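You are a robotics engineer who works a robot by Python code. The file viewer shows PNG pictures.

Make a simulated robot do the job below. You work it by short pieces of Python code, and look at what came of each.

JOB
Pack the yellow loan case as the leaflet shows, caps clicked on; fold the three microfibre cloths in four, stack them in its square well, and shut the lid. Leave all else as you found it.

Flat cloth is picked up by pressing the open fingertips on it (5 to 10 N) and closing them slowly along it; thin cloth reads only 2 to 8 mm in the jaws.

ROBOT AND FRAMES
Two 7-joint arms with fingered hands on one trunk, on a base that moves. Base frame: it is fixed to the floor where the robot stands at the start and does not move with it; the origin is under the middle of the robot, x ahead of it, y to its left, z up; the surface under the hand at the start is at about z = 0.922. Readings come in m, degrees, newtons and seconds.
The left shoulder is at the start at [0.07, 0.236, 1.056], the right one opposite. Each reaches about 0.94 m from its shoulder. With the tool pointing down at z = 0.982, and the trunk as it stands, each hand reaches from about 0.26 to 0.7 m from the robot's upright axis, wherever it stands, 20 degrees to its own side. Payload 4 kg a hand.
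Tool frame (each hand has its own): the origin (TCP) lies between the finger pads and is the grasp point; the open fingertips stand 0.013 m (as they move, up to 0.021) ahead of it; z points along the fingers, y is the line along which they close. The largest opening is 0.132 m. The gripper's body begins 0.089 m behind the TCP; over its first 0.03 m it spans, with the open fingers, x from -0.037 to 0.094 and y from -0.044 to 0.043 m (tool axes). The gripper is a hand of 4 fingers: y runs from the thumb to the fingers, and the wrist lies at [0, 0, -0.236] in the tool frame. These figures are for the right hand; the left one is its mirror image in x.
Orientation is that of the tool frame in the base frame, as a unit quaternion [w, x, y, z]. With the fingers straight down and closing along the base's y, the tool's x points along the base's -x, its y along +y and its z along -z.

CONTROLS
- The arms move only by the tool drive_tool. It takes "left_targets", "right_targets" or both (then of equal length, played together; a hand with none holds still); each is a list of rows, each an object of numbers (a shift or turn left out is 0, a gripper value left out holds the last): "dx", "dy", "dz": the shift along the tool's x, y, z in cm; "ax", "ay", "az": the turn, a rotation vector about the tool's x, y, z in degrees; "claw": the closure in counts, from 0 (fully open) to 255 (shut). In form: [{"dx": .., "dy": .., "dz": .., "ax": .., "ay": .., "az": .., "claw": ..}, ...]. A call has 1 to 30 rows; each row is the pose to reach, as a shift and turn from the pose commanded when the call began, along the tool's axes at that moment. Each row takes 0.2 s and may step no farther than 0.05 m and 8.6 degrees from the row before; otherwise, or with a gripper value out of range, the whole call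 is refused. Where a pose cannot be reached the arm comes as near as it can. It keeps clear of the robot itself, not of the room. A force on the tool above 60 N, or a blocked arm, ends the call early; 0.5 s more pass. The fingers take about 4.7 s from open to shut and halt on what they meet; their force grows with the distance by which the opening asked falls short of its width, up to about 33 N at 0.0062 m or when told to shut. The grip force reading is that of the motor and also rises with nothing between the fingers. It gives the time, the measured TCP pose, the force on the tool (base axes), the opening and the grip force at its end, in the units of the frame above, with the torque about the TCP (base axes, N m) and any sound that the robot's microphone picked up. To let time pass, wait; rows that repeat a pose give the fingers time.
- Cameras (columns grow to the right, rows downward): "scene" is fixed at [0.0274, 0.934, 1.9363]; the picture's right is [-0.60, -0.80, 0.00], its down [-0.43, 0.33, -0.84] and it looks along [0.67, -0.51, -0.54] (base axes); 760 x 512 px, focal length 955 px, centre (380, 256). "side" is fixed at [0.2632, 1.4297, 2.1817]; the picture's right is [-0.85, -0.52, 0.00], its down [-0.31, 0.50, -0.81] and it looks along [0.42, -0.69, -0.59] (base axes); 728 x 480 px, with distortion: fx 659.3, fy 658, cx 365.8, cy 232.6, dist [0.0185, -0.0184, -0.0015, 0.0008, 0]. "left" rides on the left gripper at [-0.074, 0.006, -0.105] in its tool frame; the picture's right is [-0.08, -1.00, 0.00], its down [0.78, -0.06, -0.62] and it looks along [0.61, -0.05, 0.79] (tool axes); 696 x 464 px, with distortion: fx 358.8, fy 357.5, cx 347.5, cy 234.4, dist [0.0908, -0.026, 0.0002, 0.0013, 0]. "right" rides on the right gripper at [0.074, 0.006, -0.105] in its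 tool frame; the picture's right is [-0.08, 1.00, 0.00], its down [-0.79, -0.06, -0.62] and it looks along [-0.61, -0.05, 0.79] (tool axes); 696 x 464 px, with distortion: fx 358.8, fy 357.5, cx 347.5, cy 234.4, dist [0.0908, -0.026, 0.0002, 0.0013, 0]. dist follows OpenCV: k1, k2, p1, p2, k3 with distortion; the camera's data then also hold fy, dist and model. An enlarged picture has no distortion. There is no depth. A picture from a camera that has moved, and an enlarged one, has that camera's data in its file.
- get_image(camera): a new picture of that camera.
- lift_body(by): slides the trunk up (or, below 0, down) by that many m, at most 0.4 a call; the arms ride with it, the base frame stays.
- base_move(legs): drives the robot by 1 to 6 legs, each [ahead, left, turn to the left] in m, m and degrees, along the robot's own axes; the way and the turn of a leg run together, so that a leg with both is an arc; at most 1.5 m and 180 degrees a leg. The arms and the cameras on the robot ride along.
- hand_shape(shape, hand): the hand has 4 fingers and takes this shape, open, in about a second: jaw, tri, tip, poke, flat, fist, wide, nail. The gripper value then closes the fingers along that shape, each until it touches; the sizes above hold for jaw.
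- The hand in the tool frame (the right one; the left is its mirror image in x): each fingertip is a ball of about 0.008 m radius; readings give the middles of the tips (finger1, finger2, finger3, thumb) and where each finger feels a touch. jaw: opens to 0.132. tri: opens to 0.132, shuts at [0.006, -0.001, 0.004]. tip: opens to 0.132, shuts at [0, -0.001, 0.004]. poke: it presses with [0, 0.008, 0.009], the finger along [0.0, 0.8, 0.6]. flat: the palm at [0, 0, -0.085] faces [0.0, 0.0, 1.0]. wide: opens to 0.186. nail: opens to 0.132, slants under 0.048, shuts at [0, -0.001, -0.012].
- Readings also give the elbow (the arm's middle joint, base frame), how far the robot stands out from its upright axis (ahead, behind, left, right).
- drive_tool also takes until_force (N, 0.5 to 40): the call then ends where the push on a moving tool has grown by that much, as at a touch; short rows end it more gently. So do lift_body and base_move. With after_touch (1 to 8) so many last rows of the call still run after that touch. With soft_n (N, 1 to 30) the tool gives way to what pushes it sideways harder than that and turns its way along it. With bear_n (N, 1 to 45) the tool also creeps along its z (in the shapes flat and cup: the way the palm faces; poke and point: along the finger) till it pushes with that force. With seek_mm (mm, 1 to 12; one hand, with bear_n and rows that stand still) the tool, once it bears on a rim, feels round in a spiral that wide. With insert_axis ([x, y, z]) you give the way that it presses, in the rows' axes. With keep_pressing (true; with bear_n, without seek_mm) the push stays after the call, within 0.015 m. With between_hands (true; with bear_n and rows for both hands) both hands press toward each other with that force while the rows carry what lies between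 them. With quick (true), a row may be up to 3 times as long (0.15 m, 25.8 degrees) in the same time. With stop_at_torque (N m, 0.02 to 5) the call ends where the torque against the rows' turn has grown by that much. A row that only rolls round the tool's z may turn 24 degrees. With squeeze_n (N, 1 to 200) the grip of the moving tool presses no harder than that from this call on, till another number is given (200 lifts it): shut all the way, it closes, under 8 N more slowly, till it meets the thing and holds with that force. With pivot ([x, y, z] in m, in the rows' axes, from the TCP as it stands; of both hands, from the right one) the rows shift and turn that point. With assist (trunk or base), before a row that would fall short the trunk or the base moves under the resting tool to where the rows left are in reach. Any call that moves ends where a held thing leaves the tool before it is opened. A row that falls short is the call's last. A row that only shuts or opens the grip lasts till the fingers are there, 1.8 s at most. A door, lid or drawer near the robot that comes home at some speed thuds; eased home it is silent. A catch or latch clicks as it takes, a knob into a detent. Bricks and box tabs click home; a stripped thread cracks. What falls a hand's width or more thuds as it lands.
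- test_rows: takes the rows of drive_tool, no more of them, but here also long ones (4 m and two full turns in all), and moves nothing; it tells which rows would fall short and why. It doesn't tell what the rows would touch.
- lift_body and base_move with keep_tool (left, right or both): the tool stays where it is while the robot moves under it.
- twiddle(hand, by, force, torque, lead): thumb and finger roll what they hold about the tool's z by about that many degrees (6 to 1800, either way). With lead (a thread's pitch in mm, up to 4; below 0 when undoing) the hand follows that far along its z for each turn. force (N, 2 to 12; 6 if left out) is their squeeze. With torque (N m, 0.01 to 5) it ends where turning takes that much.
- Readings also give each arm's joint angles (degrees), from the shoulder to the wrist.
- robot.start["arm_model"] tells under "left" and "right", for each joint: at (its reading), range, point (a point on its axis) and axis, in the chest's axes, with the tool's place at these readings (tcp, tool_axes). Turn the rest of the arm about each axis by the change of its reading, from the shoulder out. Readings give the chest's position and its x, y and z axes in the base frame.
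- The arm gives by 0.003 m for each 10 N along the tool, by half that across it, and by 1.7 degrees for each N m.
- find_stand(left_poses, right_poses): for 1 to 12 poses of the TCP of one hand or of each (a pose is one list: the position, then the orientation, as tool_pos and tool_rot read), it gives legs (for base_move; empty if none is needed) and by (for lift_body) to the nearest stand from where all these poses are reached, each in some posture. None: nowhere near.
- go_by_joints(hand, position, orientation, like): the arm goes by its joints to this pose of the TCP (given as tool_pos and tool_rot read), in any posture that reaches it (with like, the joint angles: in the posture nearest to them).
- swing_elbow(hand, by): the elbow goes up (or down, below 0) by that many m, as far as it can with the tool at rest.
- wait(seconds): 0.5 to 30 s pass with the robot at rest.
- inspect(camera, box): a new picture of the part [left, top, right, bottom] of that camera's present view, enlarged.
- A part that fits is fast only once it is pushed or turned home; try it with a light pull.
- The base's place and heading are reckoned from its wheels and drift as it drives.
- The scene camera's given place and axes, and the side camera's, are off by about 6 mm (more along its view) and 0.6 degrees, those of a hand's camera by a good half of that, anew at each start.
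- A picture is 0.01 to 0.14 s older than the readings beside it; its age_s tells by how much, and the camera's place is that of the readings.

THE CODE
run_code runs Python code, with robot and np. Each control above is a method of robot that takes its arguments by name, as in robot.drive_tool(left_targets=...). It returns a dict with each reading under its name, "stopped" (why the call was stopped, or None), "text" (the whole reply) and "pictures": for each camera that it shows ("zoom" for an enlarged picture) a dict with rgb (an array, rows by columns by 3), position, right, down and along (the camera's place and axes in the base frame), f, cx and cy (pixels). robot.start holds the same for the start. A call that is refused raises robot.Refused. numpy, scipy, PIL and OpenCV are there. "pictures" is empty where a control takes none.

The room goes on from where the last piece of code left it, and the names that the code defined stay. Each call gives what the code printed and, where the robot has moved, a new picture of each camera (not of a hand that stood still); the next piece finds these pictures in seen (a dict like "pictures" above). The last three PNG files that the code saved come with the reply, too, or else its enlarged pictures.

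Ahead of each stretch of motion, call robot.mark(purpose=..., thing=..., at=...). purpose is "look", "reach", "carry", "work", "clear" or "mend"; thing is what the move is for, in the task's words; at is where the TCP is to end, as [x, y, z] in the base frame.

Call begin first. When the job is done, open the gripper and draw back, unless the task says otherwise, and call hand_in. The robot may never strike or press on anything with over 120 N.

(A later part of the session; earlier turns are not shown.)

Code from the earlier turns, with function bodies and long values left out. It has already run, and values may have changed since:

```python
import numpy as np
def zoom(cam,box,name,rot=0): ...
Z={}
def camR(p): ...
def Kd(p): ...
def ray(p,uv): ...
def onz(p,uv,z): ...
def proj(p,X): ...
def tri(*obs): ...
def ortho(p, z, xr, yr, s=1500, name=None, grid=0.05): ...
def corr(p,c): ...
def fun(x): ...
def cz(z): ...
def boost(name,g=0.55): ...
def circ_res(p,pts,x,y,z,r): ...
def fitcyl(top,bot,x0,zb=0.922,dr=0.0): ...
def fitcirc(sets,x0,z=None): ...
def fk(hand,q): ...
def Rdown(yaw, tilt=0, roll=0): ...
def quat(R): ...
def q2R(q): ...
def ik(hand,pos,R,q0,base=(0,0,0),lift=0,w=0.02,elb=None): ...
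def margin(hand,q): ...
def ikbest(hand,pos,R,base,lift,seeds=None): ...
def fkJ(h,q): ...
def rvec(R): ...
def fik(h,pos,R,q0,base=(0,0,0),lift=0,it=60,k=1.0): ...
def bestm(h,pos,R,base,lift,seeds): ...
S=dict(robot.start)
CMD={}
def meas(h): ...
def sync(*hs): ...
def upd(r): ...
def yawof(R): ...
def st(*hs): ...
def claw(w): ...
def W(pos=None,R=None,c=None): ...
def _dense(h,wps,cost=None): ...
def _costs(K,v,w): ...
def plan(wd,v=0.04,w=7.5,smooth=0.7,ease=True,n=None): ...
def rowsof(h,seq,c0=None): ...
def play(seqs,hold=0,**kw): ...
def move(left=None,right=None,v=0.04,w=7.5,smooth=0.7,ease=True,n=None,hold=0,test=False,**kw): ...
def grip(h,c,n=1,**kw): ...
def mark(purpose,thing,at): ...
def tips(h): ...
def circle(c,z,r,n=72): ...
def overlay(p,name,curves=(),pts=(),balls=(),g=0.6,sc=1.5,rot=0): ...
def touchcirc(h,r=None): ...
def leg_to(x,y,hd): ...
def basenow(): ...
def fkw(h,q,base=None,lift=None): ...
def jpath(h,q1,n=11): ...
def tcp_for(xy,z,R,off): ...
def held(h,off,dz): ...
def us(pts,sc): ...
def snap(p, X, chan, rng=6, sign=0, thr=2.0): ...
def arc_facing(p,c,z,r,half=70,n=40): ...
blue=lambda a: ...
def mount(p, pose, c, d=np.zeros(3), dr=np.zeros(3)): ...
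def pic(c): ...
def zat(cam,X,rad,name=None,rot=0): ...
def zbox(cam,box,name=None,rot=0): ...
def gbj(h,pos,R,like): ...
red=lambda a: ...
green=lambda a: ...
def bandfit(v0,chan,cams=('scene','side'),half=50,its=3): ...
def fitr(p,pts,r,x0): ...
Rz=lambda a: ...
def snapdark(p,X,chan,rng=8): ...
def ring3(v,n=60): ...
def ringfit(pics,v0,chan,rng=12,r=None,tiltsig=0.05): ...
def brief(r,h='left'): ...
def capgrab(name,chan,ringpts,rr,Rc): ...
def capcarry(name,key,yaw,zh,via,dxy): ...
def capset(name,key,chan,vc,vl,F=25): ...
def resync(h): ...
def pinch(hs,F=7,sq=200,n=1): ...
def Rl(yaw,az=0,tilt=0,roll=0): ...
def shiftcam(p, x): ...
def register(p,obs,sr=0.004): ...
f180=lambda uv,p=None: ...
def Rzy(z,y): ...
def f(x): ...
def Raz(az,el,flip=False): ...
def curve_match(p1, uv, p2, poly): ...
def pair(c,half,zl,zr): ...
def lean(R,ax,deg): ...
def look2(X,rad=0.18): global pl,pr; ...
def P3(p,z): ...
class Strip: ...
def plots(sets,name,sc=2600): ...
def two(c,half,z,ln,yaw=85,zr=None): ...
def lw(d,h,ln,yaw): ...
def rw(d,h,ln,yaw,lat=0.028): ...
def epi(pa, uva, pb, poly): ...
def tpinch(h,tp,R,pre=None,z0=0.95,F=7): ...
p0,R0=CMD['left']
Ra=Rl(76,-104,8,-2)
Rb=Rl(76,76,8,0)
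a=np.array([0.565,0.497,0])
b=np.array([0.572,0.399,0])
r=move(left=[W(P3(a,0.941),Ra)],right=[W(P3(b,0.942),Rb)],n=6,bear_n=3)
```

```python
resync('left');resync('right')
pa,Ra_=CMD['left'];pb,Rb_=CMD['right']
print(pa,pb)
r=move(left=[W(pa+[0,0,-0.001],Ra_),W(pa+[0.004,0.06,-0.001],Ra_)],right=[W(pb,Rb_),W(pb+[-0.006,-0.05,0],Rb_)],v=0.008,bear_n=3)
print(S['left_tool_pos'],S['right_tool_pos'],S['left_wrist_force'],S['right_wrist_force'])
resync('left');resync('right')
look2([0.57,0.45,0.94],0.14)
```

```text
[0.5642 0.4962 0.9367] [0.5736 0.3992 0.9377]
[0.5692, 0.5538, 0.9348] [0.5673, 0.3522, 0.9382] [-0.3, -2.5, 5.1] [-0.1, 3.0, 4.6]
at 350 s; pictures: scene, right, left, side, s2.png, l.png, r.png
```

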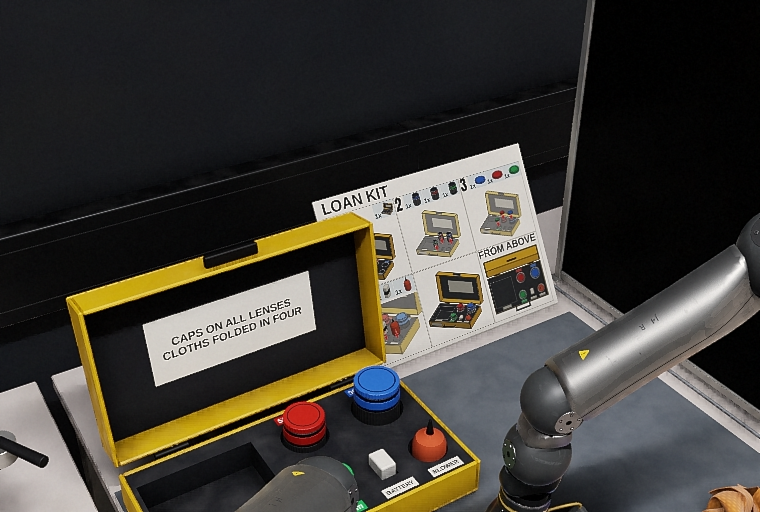

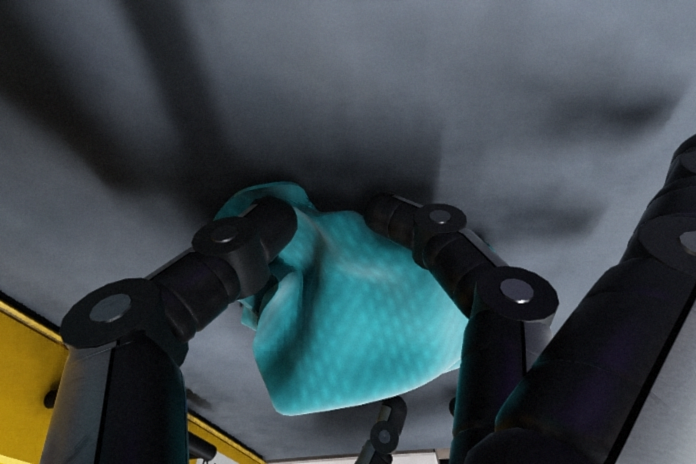

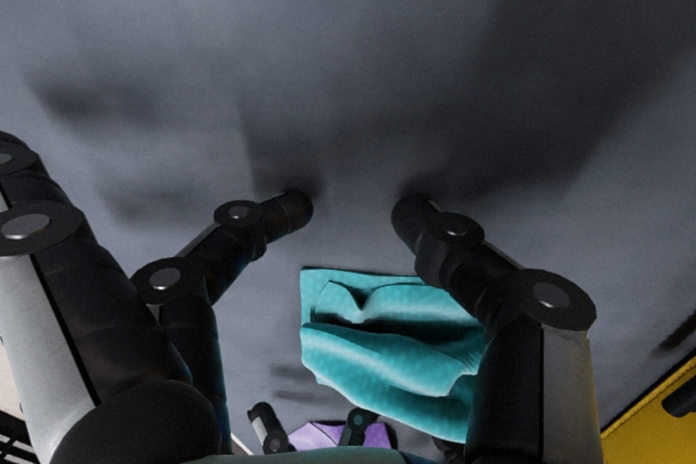

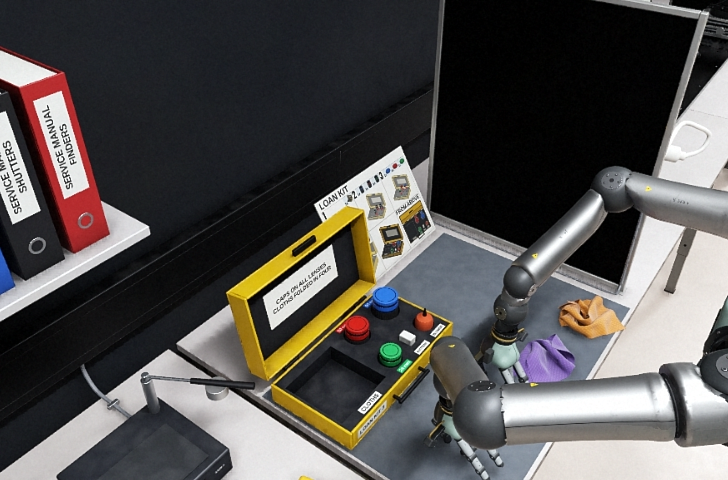

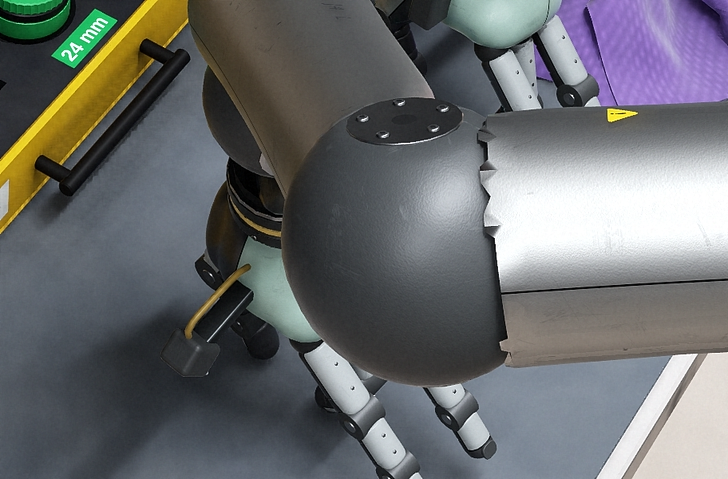

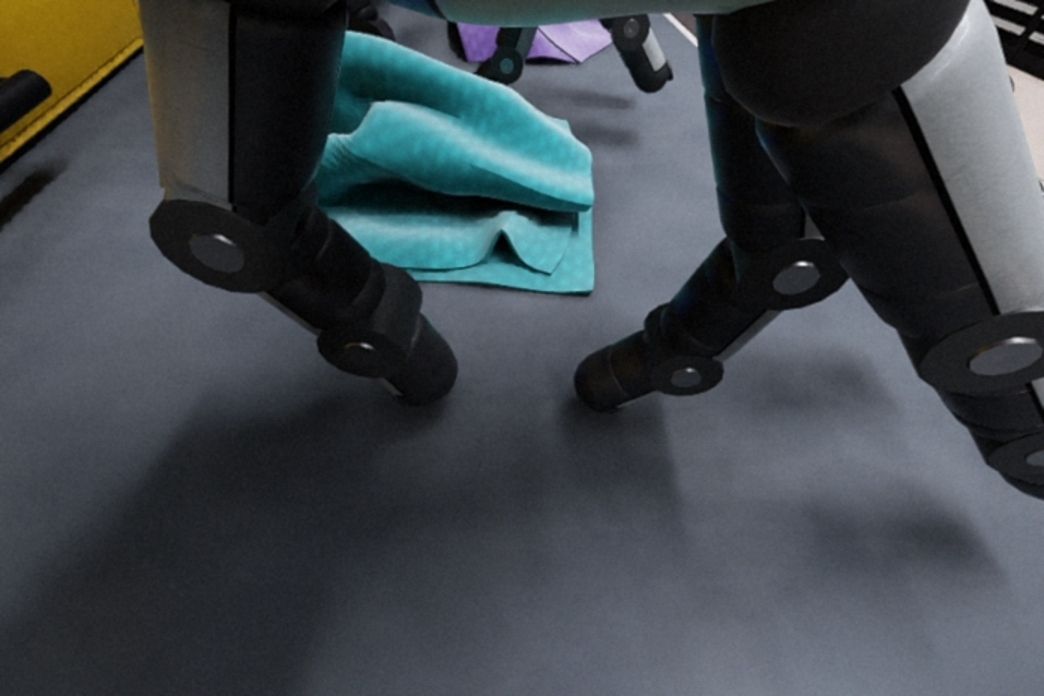

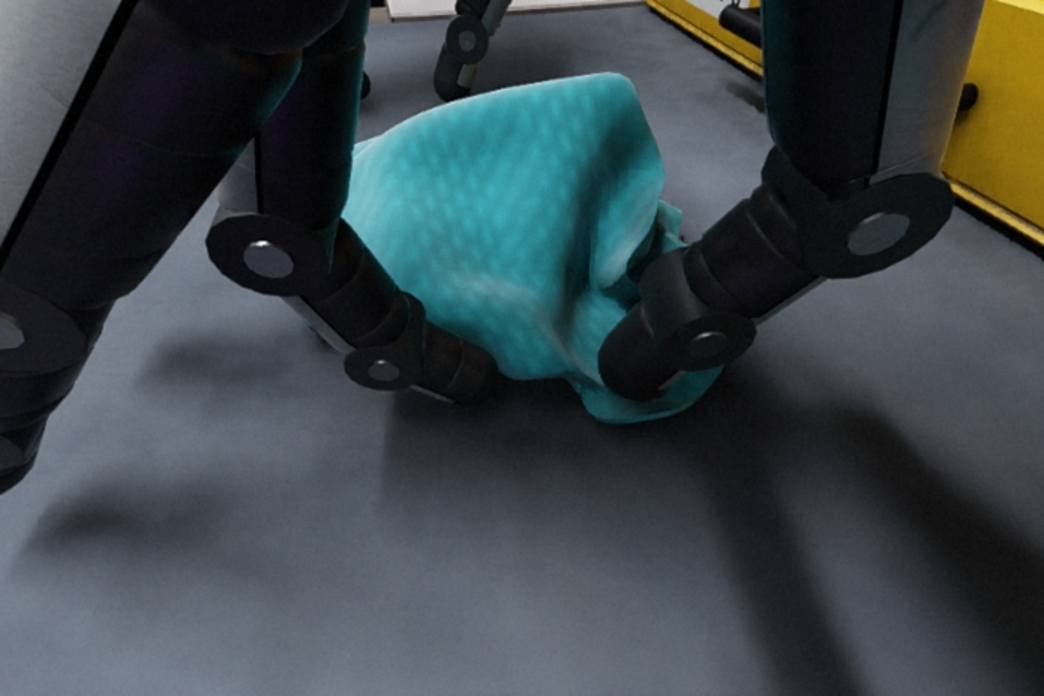

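```python
pa,Ra_=CMD['left'];pb,Rb_=CMD['right']
Ra=Rl(78,-102,8,-2)
mark('mend','teal cloth',[0.562,0.505,0.96])
r=move(left=[W(P3(pa,0.95),Ra_),W([0.562,0.51,0.962],Ra)],right=[W(P3(pb,0.975),Rb_),W([0.56,0.33,1.03],Rb_)],v=0.015,hold=1)
pl=pic('left');pr=pic('right')
Z['l1']=zbox('left',[230,150,470,310],'l.png',180);Z['r1']=zbox('right',[140,140,500,380],'r.png',180)
o1=ortho(Z['l1'],0.928,(0.52,0.62),(0.44,0.53),s=7000,name='o1.png',grid=0.01)
```

```text
at 352 s; pictures: scene, right, left, side, l.png, r.png, o1.png
```

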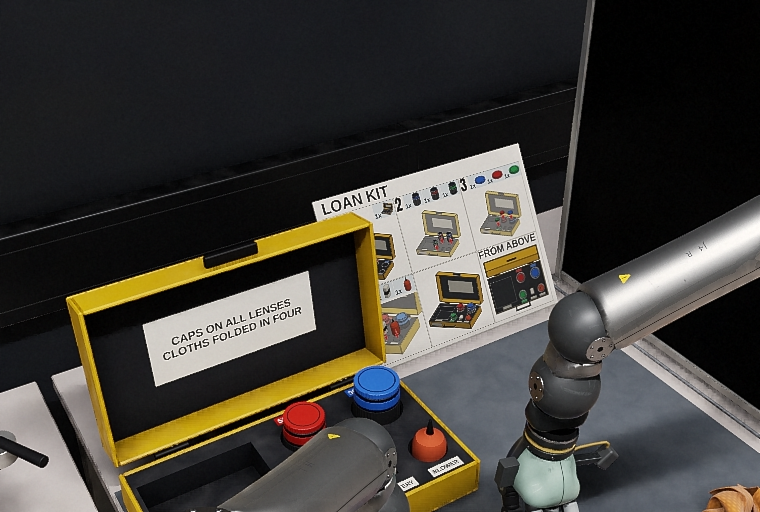

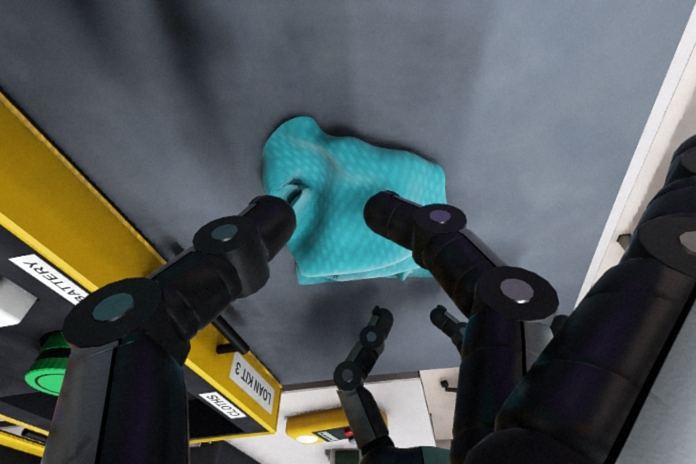

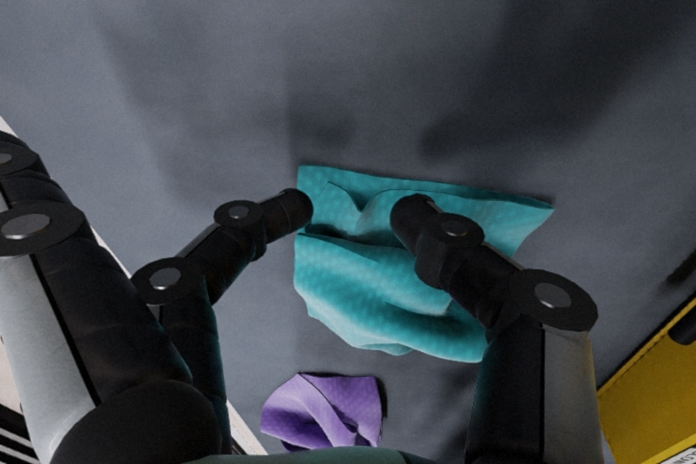

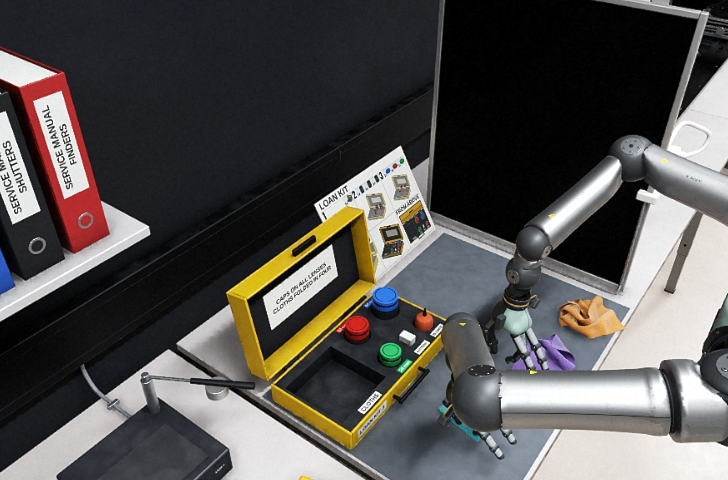

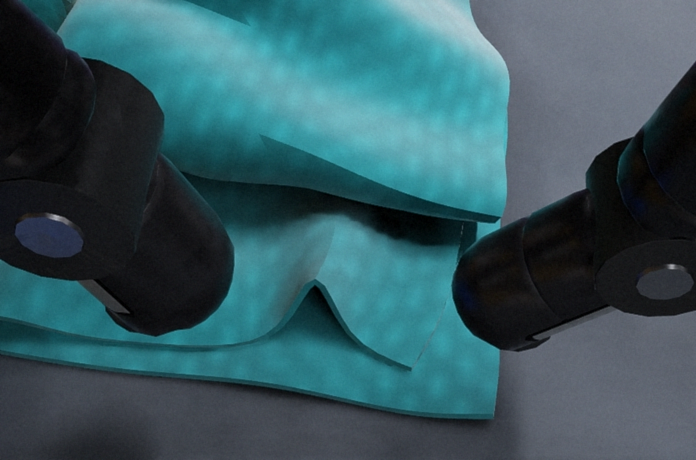

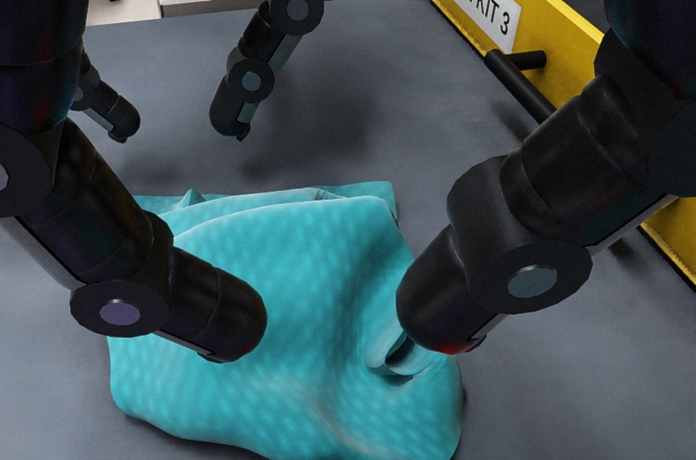

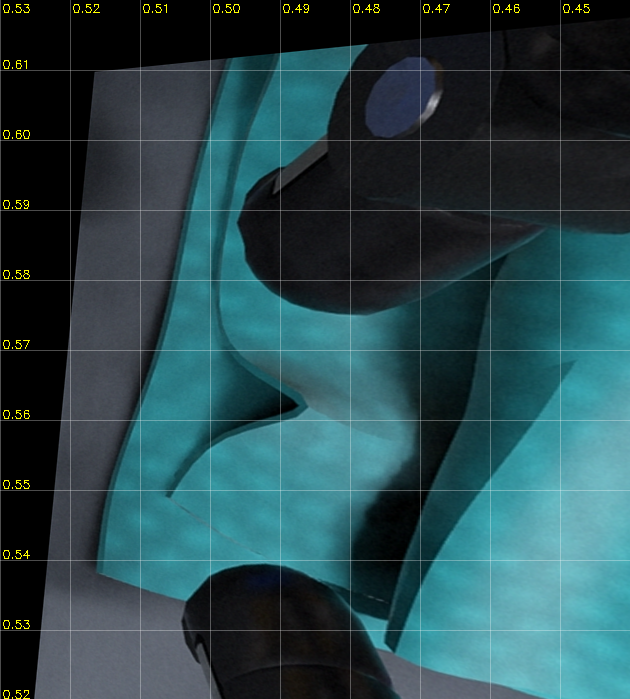

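```python
tp=np.array([0.5625,0.4875,0]); Ra=Rl(74,-106,6,-2)
mark('reach','teal cloth',list(P3(tp,0.935)))
r=move(left=[W([0.564,0.496,0.949],Ra,claw(0.022)),W(P3(tp,0.942),Ra)],v=0.008,hold=2)
r=move(left=[W(P3(tp,0.925),Ra)],v=0.005,until_force=3); resync('left')
pl=pic('left');Z['l2']=zbox('left',[230,130,470,290],'l2.png',180)
r=pinch('left',F=7,n=2); resync('left')
print(S['left_width'],S['left_fingertips'],S['left_tool_pos'])
pl=pic('left');Z['l1']=zbox('left',[230,130,470,290],'l.png',180)
```

```text
STOPPED: stopped in row 4 (left hand): the force on the tool changed by as much as was asked; the commanded pose now lies on the row's line, as far along as the tool got
0.0021 [[-0.0226, 0.0901, -0.002], [0.0004, 0.0023, 0.0041], [0.0227, 0.0898, -0.0028], [-0.0003, -0.0122, 0.0018]] [0.5623, 0.4876, 0.9339]
at 358 s; pictures: scene, left, side, l2.png, l.png
```

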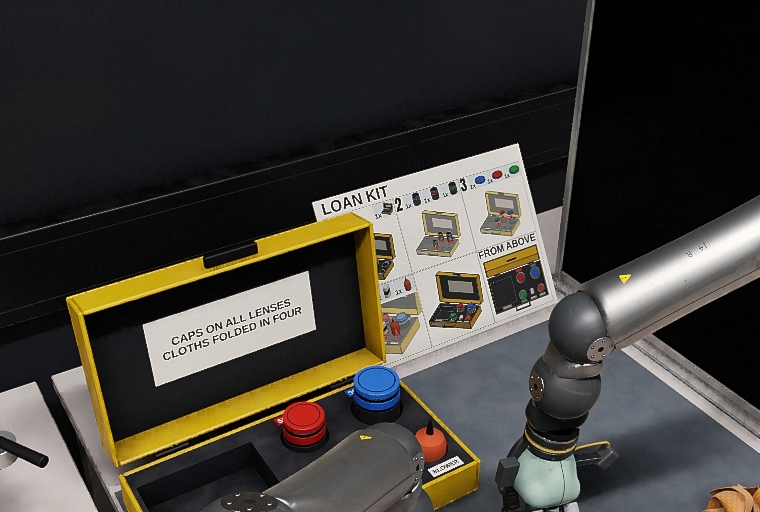

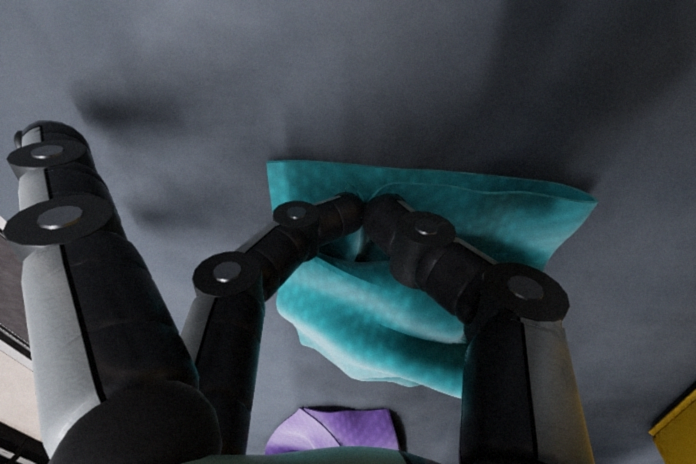

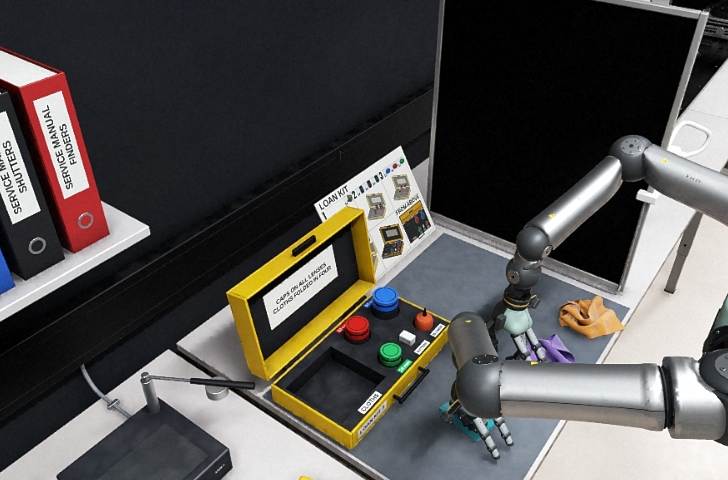

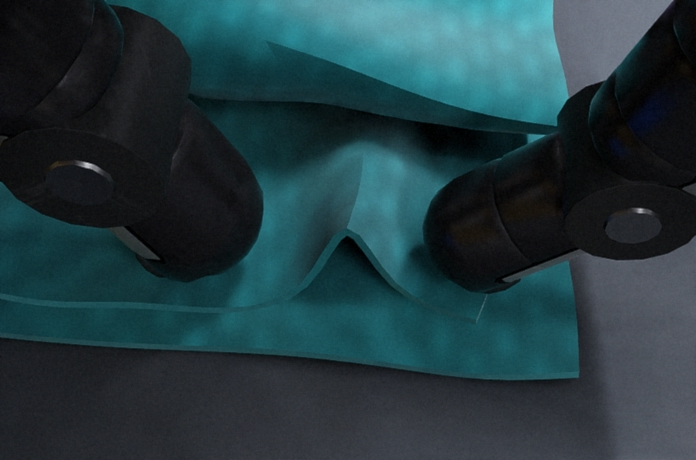

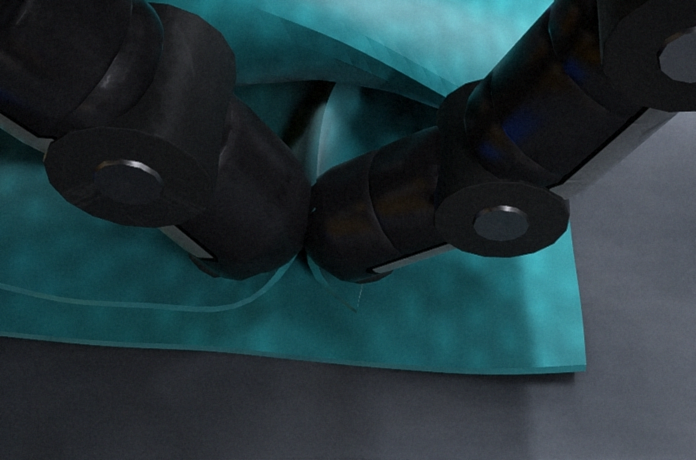

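```python
p0,R0=CMD['left']
b_,l_=basenow()
Rh=Rl(82,-50,14)
print(bestm('left',np.array([0.56,0.51,1.27]),Rh,b_,l_,[np.array([110,45,-120,110,-60,10,-20])])[:2])
mark('mend','teal cloth',[0.56,0.51,1.27])
r=move(left=[W(P3(p0,0.945),R0),W([0.563,0.50,0.98],R0)],v=0.01)
print(r['stopped'])
pl=pic('left');Z['l1']=zbox('left',[130,60,570,350],'l.png',180)
```

```text
(np.float64(22.149888856952025), array([ 129.042 ,   40.4784, -118.6804,  118.7811,  -61.8501,   17.0186,  -13.3556]))
None
at 360 s; pictures: scene, left, side, l.png
```

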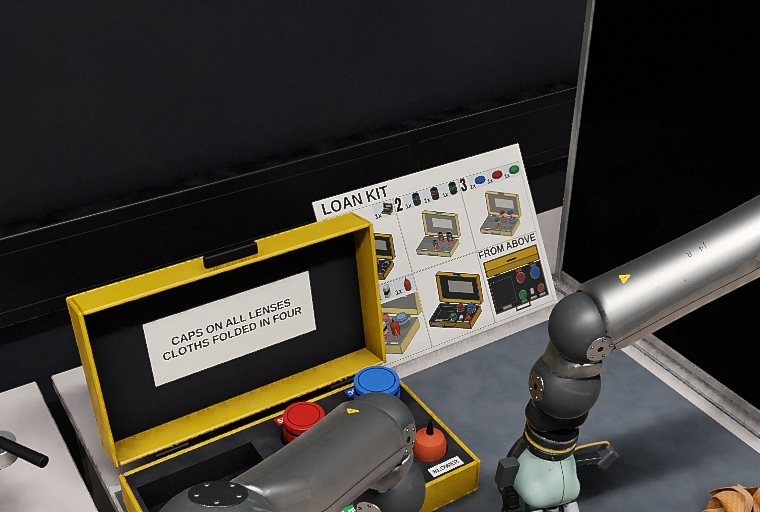

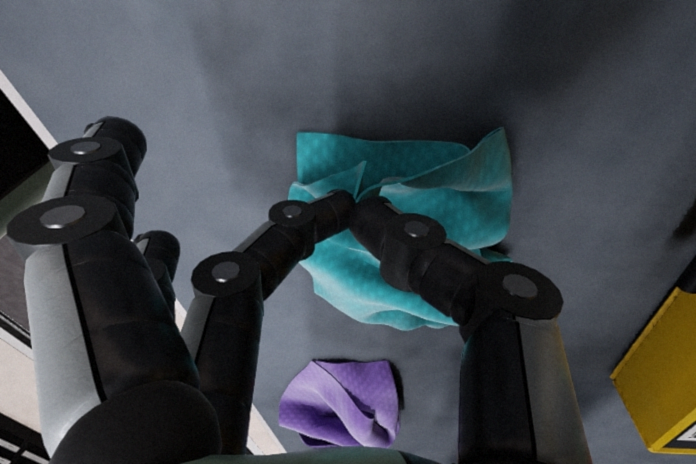

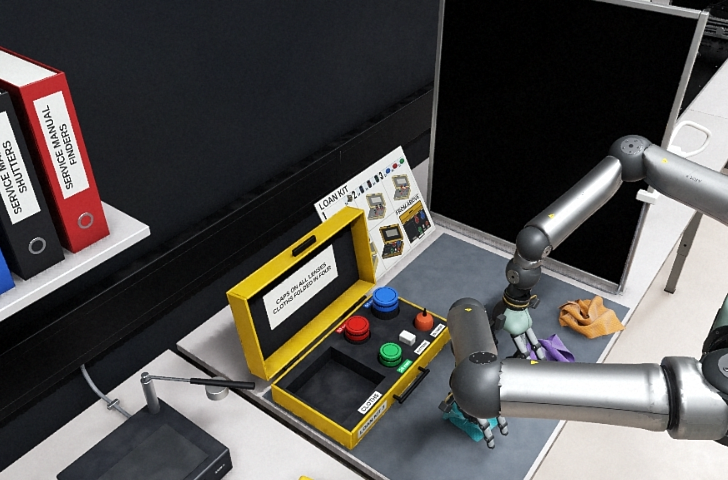

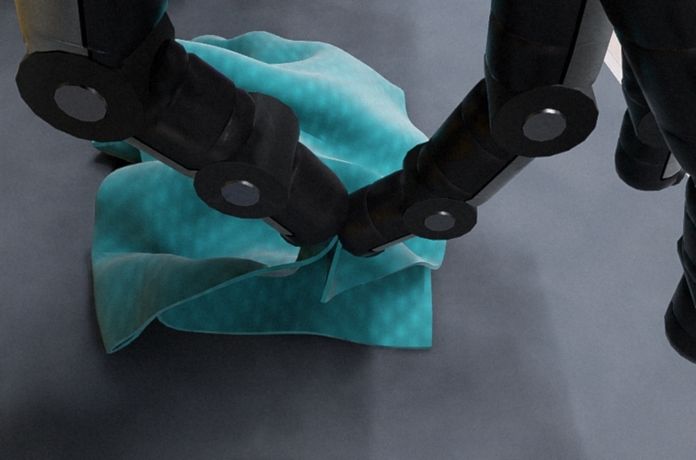

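```python
Rr_=Rl(88,88,68)
for P in ([0.55,0.30,1.08],[0.55,0.45,1.06]):
    print(bestm('right',np.array(P),Rr_,b_,l_,[np.array([90,40,-115,105,-20,10,-20])])[:2])
L=[W([0.56,0.51,1.12],Rl(78,-80,10)),W([0.555,0.515,1.27],Rh)]
Rr=[W([0.555,0.30,1.07],Rl(82,82,38)),W([0.55,0.30,1.085],Rr_,claw(0.045))]
move(left=L,right=Rr,v=0.022,w=6,test=True)
mark('mend','teal cloth',[0.555,0.515,1.27])
r=move(left=L,right=Rr,v=0.022,w=6,hold=2)
r=upd(robot.wait(seconds=2))
brief(r,'both')
look2([0.56,0.48,1.1],0.22)
```

```text
(np.float64(33.629287631124896), array([  75.3271,   47.5791, -113.3707,   89.2656,   -7.0589,   42.0386,  -36.9494]))
(np.float64(35.846603960437974), array([  70.6635,   31.2236, -111.1534,   87.7048,   -3.4236,   27.4149,  -31.8342]))
15 rows: every row is in reach
left fingertips at the last pose, as now bent (base frame): [[0.483, 0.548, 1.25], [0.551, 0.516, 1.264], [0.477, 0.502, 1.256], [0.563, 0.515, 1.272]]
right fingertips at the last pose, as now bent (base frame): [[0.446, 0.282, 1.069], [0.53, 0.303, 1.083], [0.448, 0.299, 1.111], [0.572, 0.301, 1.084]]
clock: 366.1
left_tool_pos: [0.5549, 0.516, 1.2698]
left_tool_rot: [-0.004, -0.652, 0.749, -0.12]
left_wrist_force: [0.1, 0.1, 0.4]
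left_mean force: [0.18, -0.09, 0.59]
left_ft_torque: [0.01, 0.03, -0.01]
left_width: 0.0006
left_gripper_force: 32.9
left_fingertips: [[-0.0233, 0.078, 0.0026], [-0.0001, 0.0045, 0.0062], [0.023, 0.0767, 0.0037], [0.0001, -0.0081, -0.0011]]
left_joint angles: [121.4, 44.1, -107.4, 119.4, -71.0, 14.6, -15.0]
left_elbow: [0.39, 0.837, 1.5898]
right_tool_pos: [0.5497, 0.2966, 1.0854]
right_tool_rot: [0.402, -0.575, 0.598, 0.387]
right_wrist_force: [-0.1, 0.6, 0.5]
right_mean force: [-0.07, 0.57, 0.56]
right_ft_torque: [-0.09, 0.1, 0.16]
right_width: 0.0444
right_gripper_force: 0.0
right_fingertips: [[0.0228, 0.1039, -0.0118], [0.0, 0.0305, 0.0058], [-0.0231, 0.1023, -0.0118], [0.0, -0.032, 0.0035]]
right_joint angles: [76.4, 48.6, -113.5, 90.5, -7.5, 41.7, -36.7]
right_elbow: [0.3001, -0.091, 1.386]
chest position: [0.0441, 0.4142, 1.4571]
at 366 s; pictures: scene, right, left, side, s2.png, l.png, r.png
```

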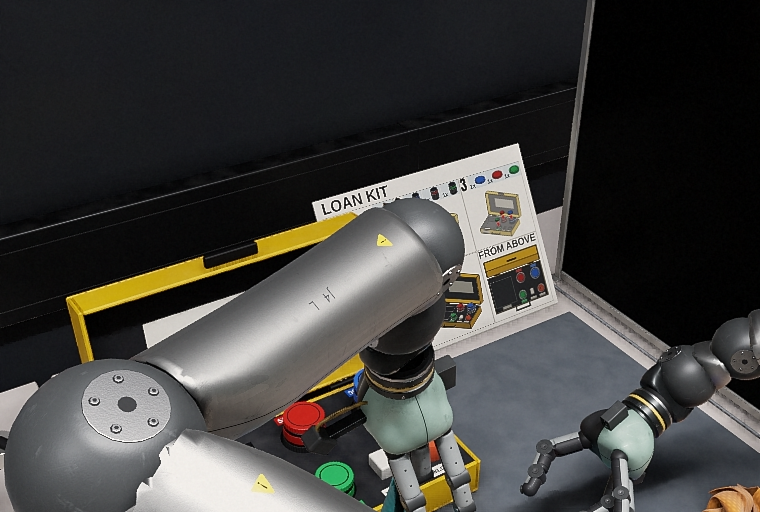

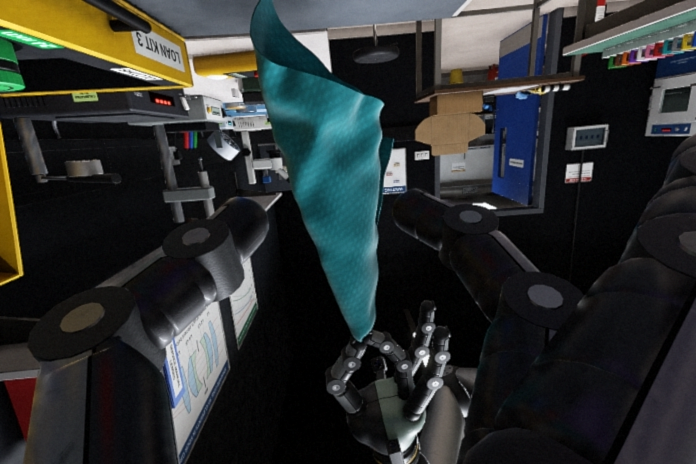

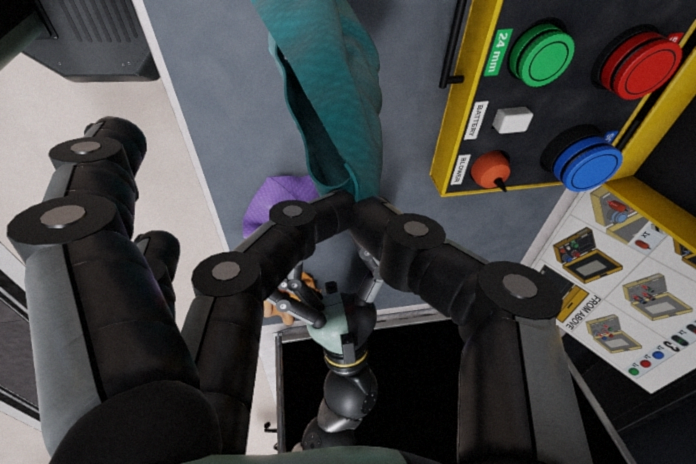

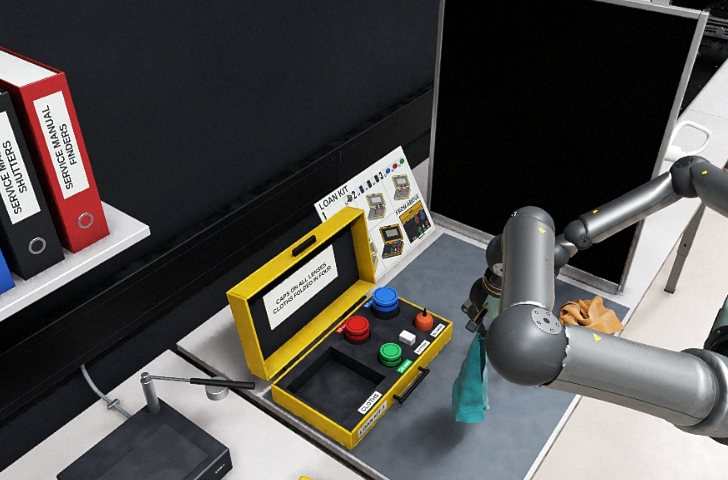

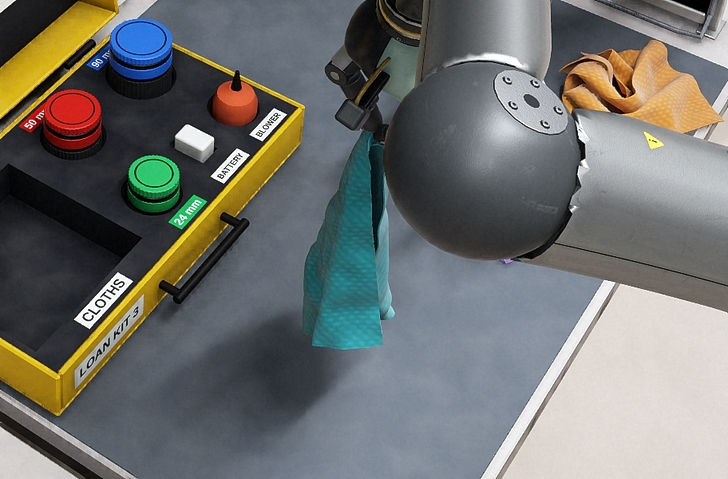

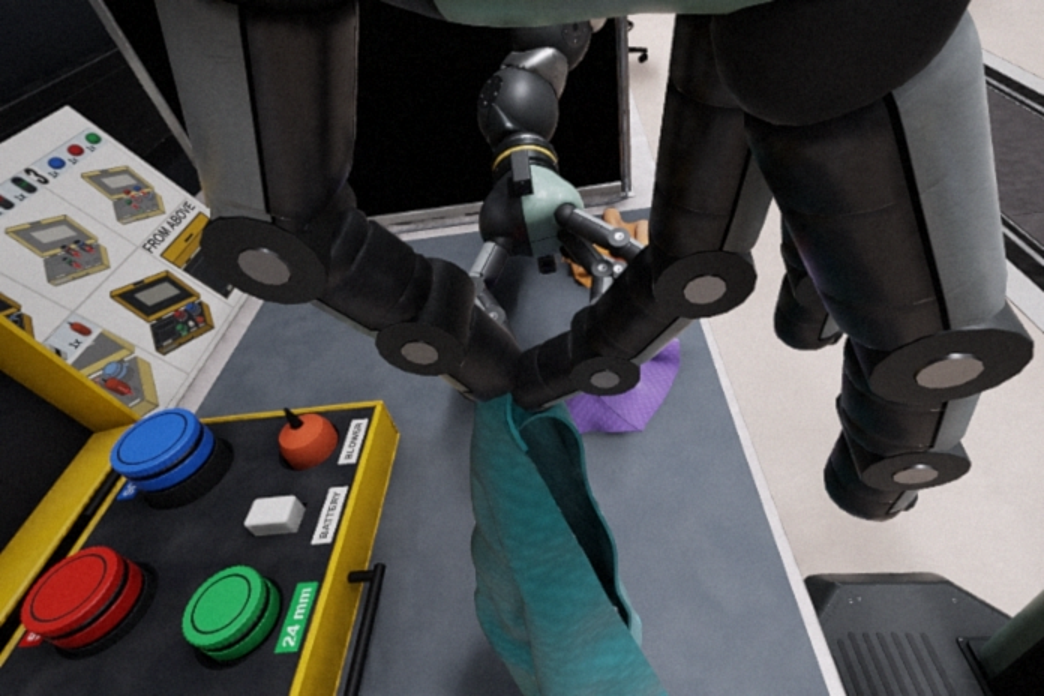

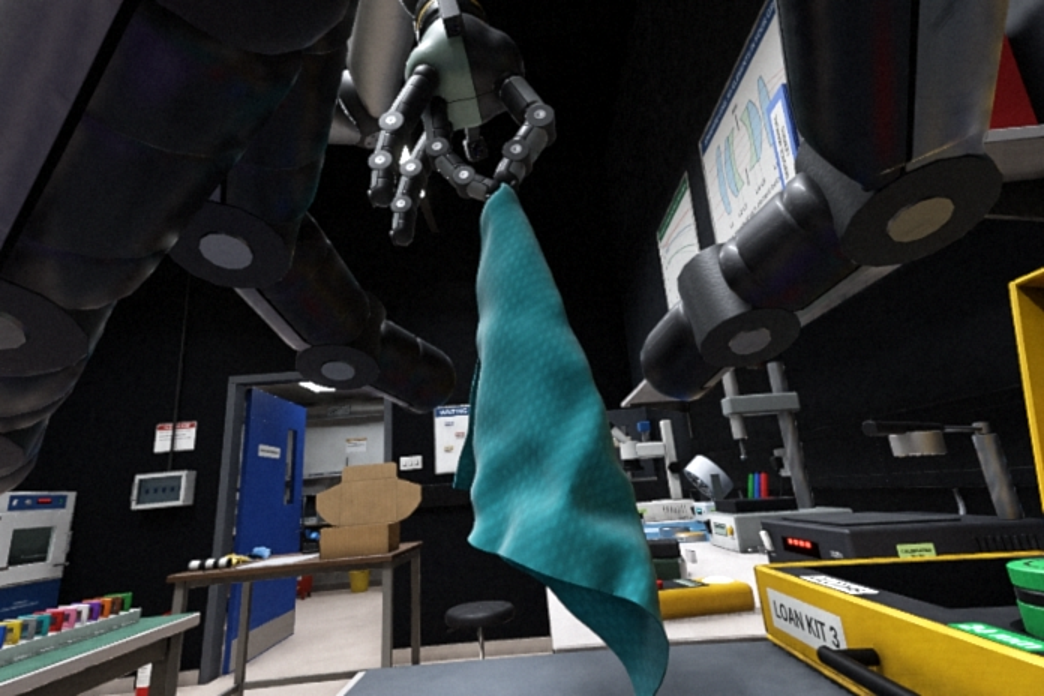

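```python
Z['r1']=zbox('right',[230,0,470,200],'r.png',180)
Z['s1']=zat('side',np.array([0.55,0.52,1.06]),0.09,'s1.png')
Z['l1']=zbox('left',[220,0,460,220],'l.png',180)
print(tri((pr,(393,138)),(Z['s2'],(383,346))),tri((pr,(384,103)),(Z['s2'],(395,315))))
```

```text
(array([0.5119, 0.5482, 1.0622]), array([0.0032, 0.0032])) (array([0.522 , 0.4883, 1.0332]), array([0.0027, 0.0027]))
at 367 s; pictures: r.png, s1.png, l.png
```

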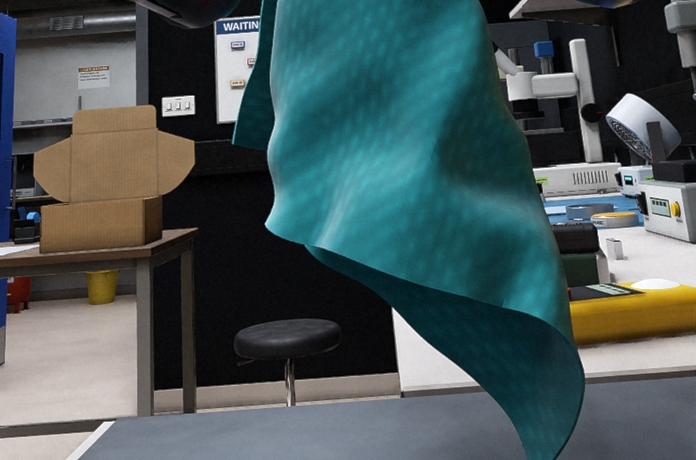

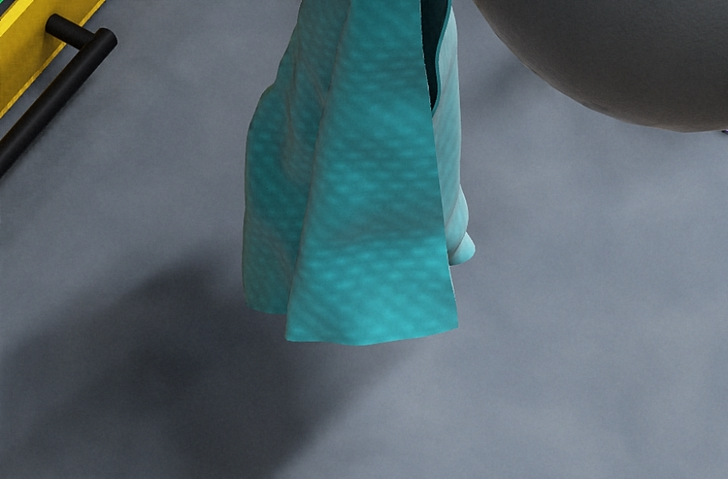

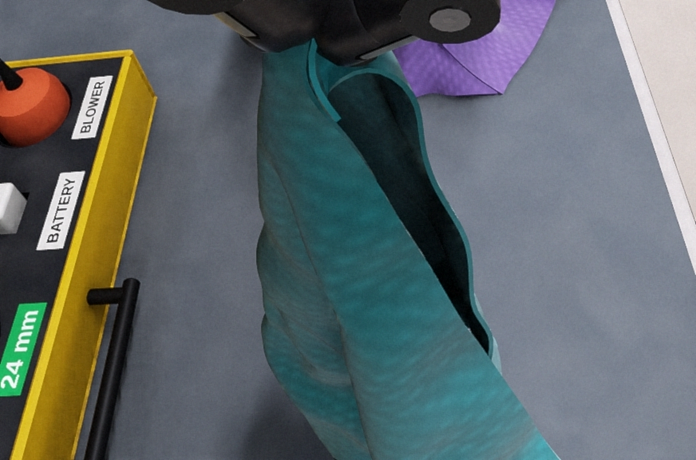

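```python
Rh2=Rl(122,-50,14)
Rr_=Rl(70,70,70)
tgt=np.array([0.503,0.515,1.075])
pre=tgt-0.085*Rr_[:,2]
print(pre,bestm('right',pre,Rr_,b_,l_,[np.array(S['right_joint angles'])])[:2],bestm('right',tgt,Rr_,b_,l_,[np.array(S['right_joint angles'])])[:2])
mark('reach','teal cloth',list(pre))
r=move(left=[W(None,Rh2)],right=[W(pre,Rr_,claw(0.036))],v=0.014,w=3.5,hold=2)
r=upd(robot.wait(seconds=2))
brief(r,'both')
look2([0.55,0.5,1.1],0.15)
```

```text
[0.4757 0.4399 1.1041] (np.float64(26.144831856916255), array([  62.9742,   46.2694, -107.7865,  117.8552,    4.5286,   -3.5663,  -34.2779])) (np.float64(37.589925683059136), array([  60.011 ,   32.0616, -106.2012,  106.4101,    5.4107,   -6.5154,  -32.8349]))
clock: 372.0
left_tool_pos: [0.5543, 0.5163, 1.2706]
left_tool_rot: [0.044, 0.866, -0.485, 0.112]
left_wrist_force: [0.0, 0.4, 1.0]
left_mean force: [-0.01, 0.4, 0.75]
left_ft_torque: [-0.03, 0.04, -0.03]
left_width: 0.0006
left_gripper_force: 33.0
left_fingertips: [[-0.0233, 0.078, 0.0026], [-0.0001, 0.0045, 0.0062], [0.023, 0.0767, 0.0037], [0.0001, -0.0081, -0.0011]]
left_joint angles: [120.9, 44.3, -106.6, 119.4, -71.5, 14.4, 24.4]
left_elbow: [0.3901, 0.8379, 1.5879]
right_tool_pos: [0.4756, 0.4375, 1.1041]
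right_tool_rot: [0.467, -0.469, 0.674, 0.328]
right_wrist_force: [0.1, 0.5, 0.6]
right_mean force: [0.05, 0.5, 0.59]
right_ft_torque: [-0.08, 0.13, 0.15]
right_width: 0.0369
right_gripper_force: 0.0
right_fingertips: [[0.0228, 0.1039, -0.0118], [0.0001, 0.0275, 0.0053], [-0.0231, 0.1023, -0.0118], [-0.0009, -0.0281, 0.0037]]
right_joint angles: [64.9, 46.4, -109.8, 118.4, 5.5, -3.8, -33.4]
right_elbow: [0.291, -0.0801, 1.3371]
chest position: [0.0436, 0.4149, 1.4569]
at 372 s; pictures: scene, right, left, side, s2.png, l.png, r.png
```

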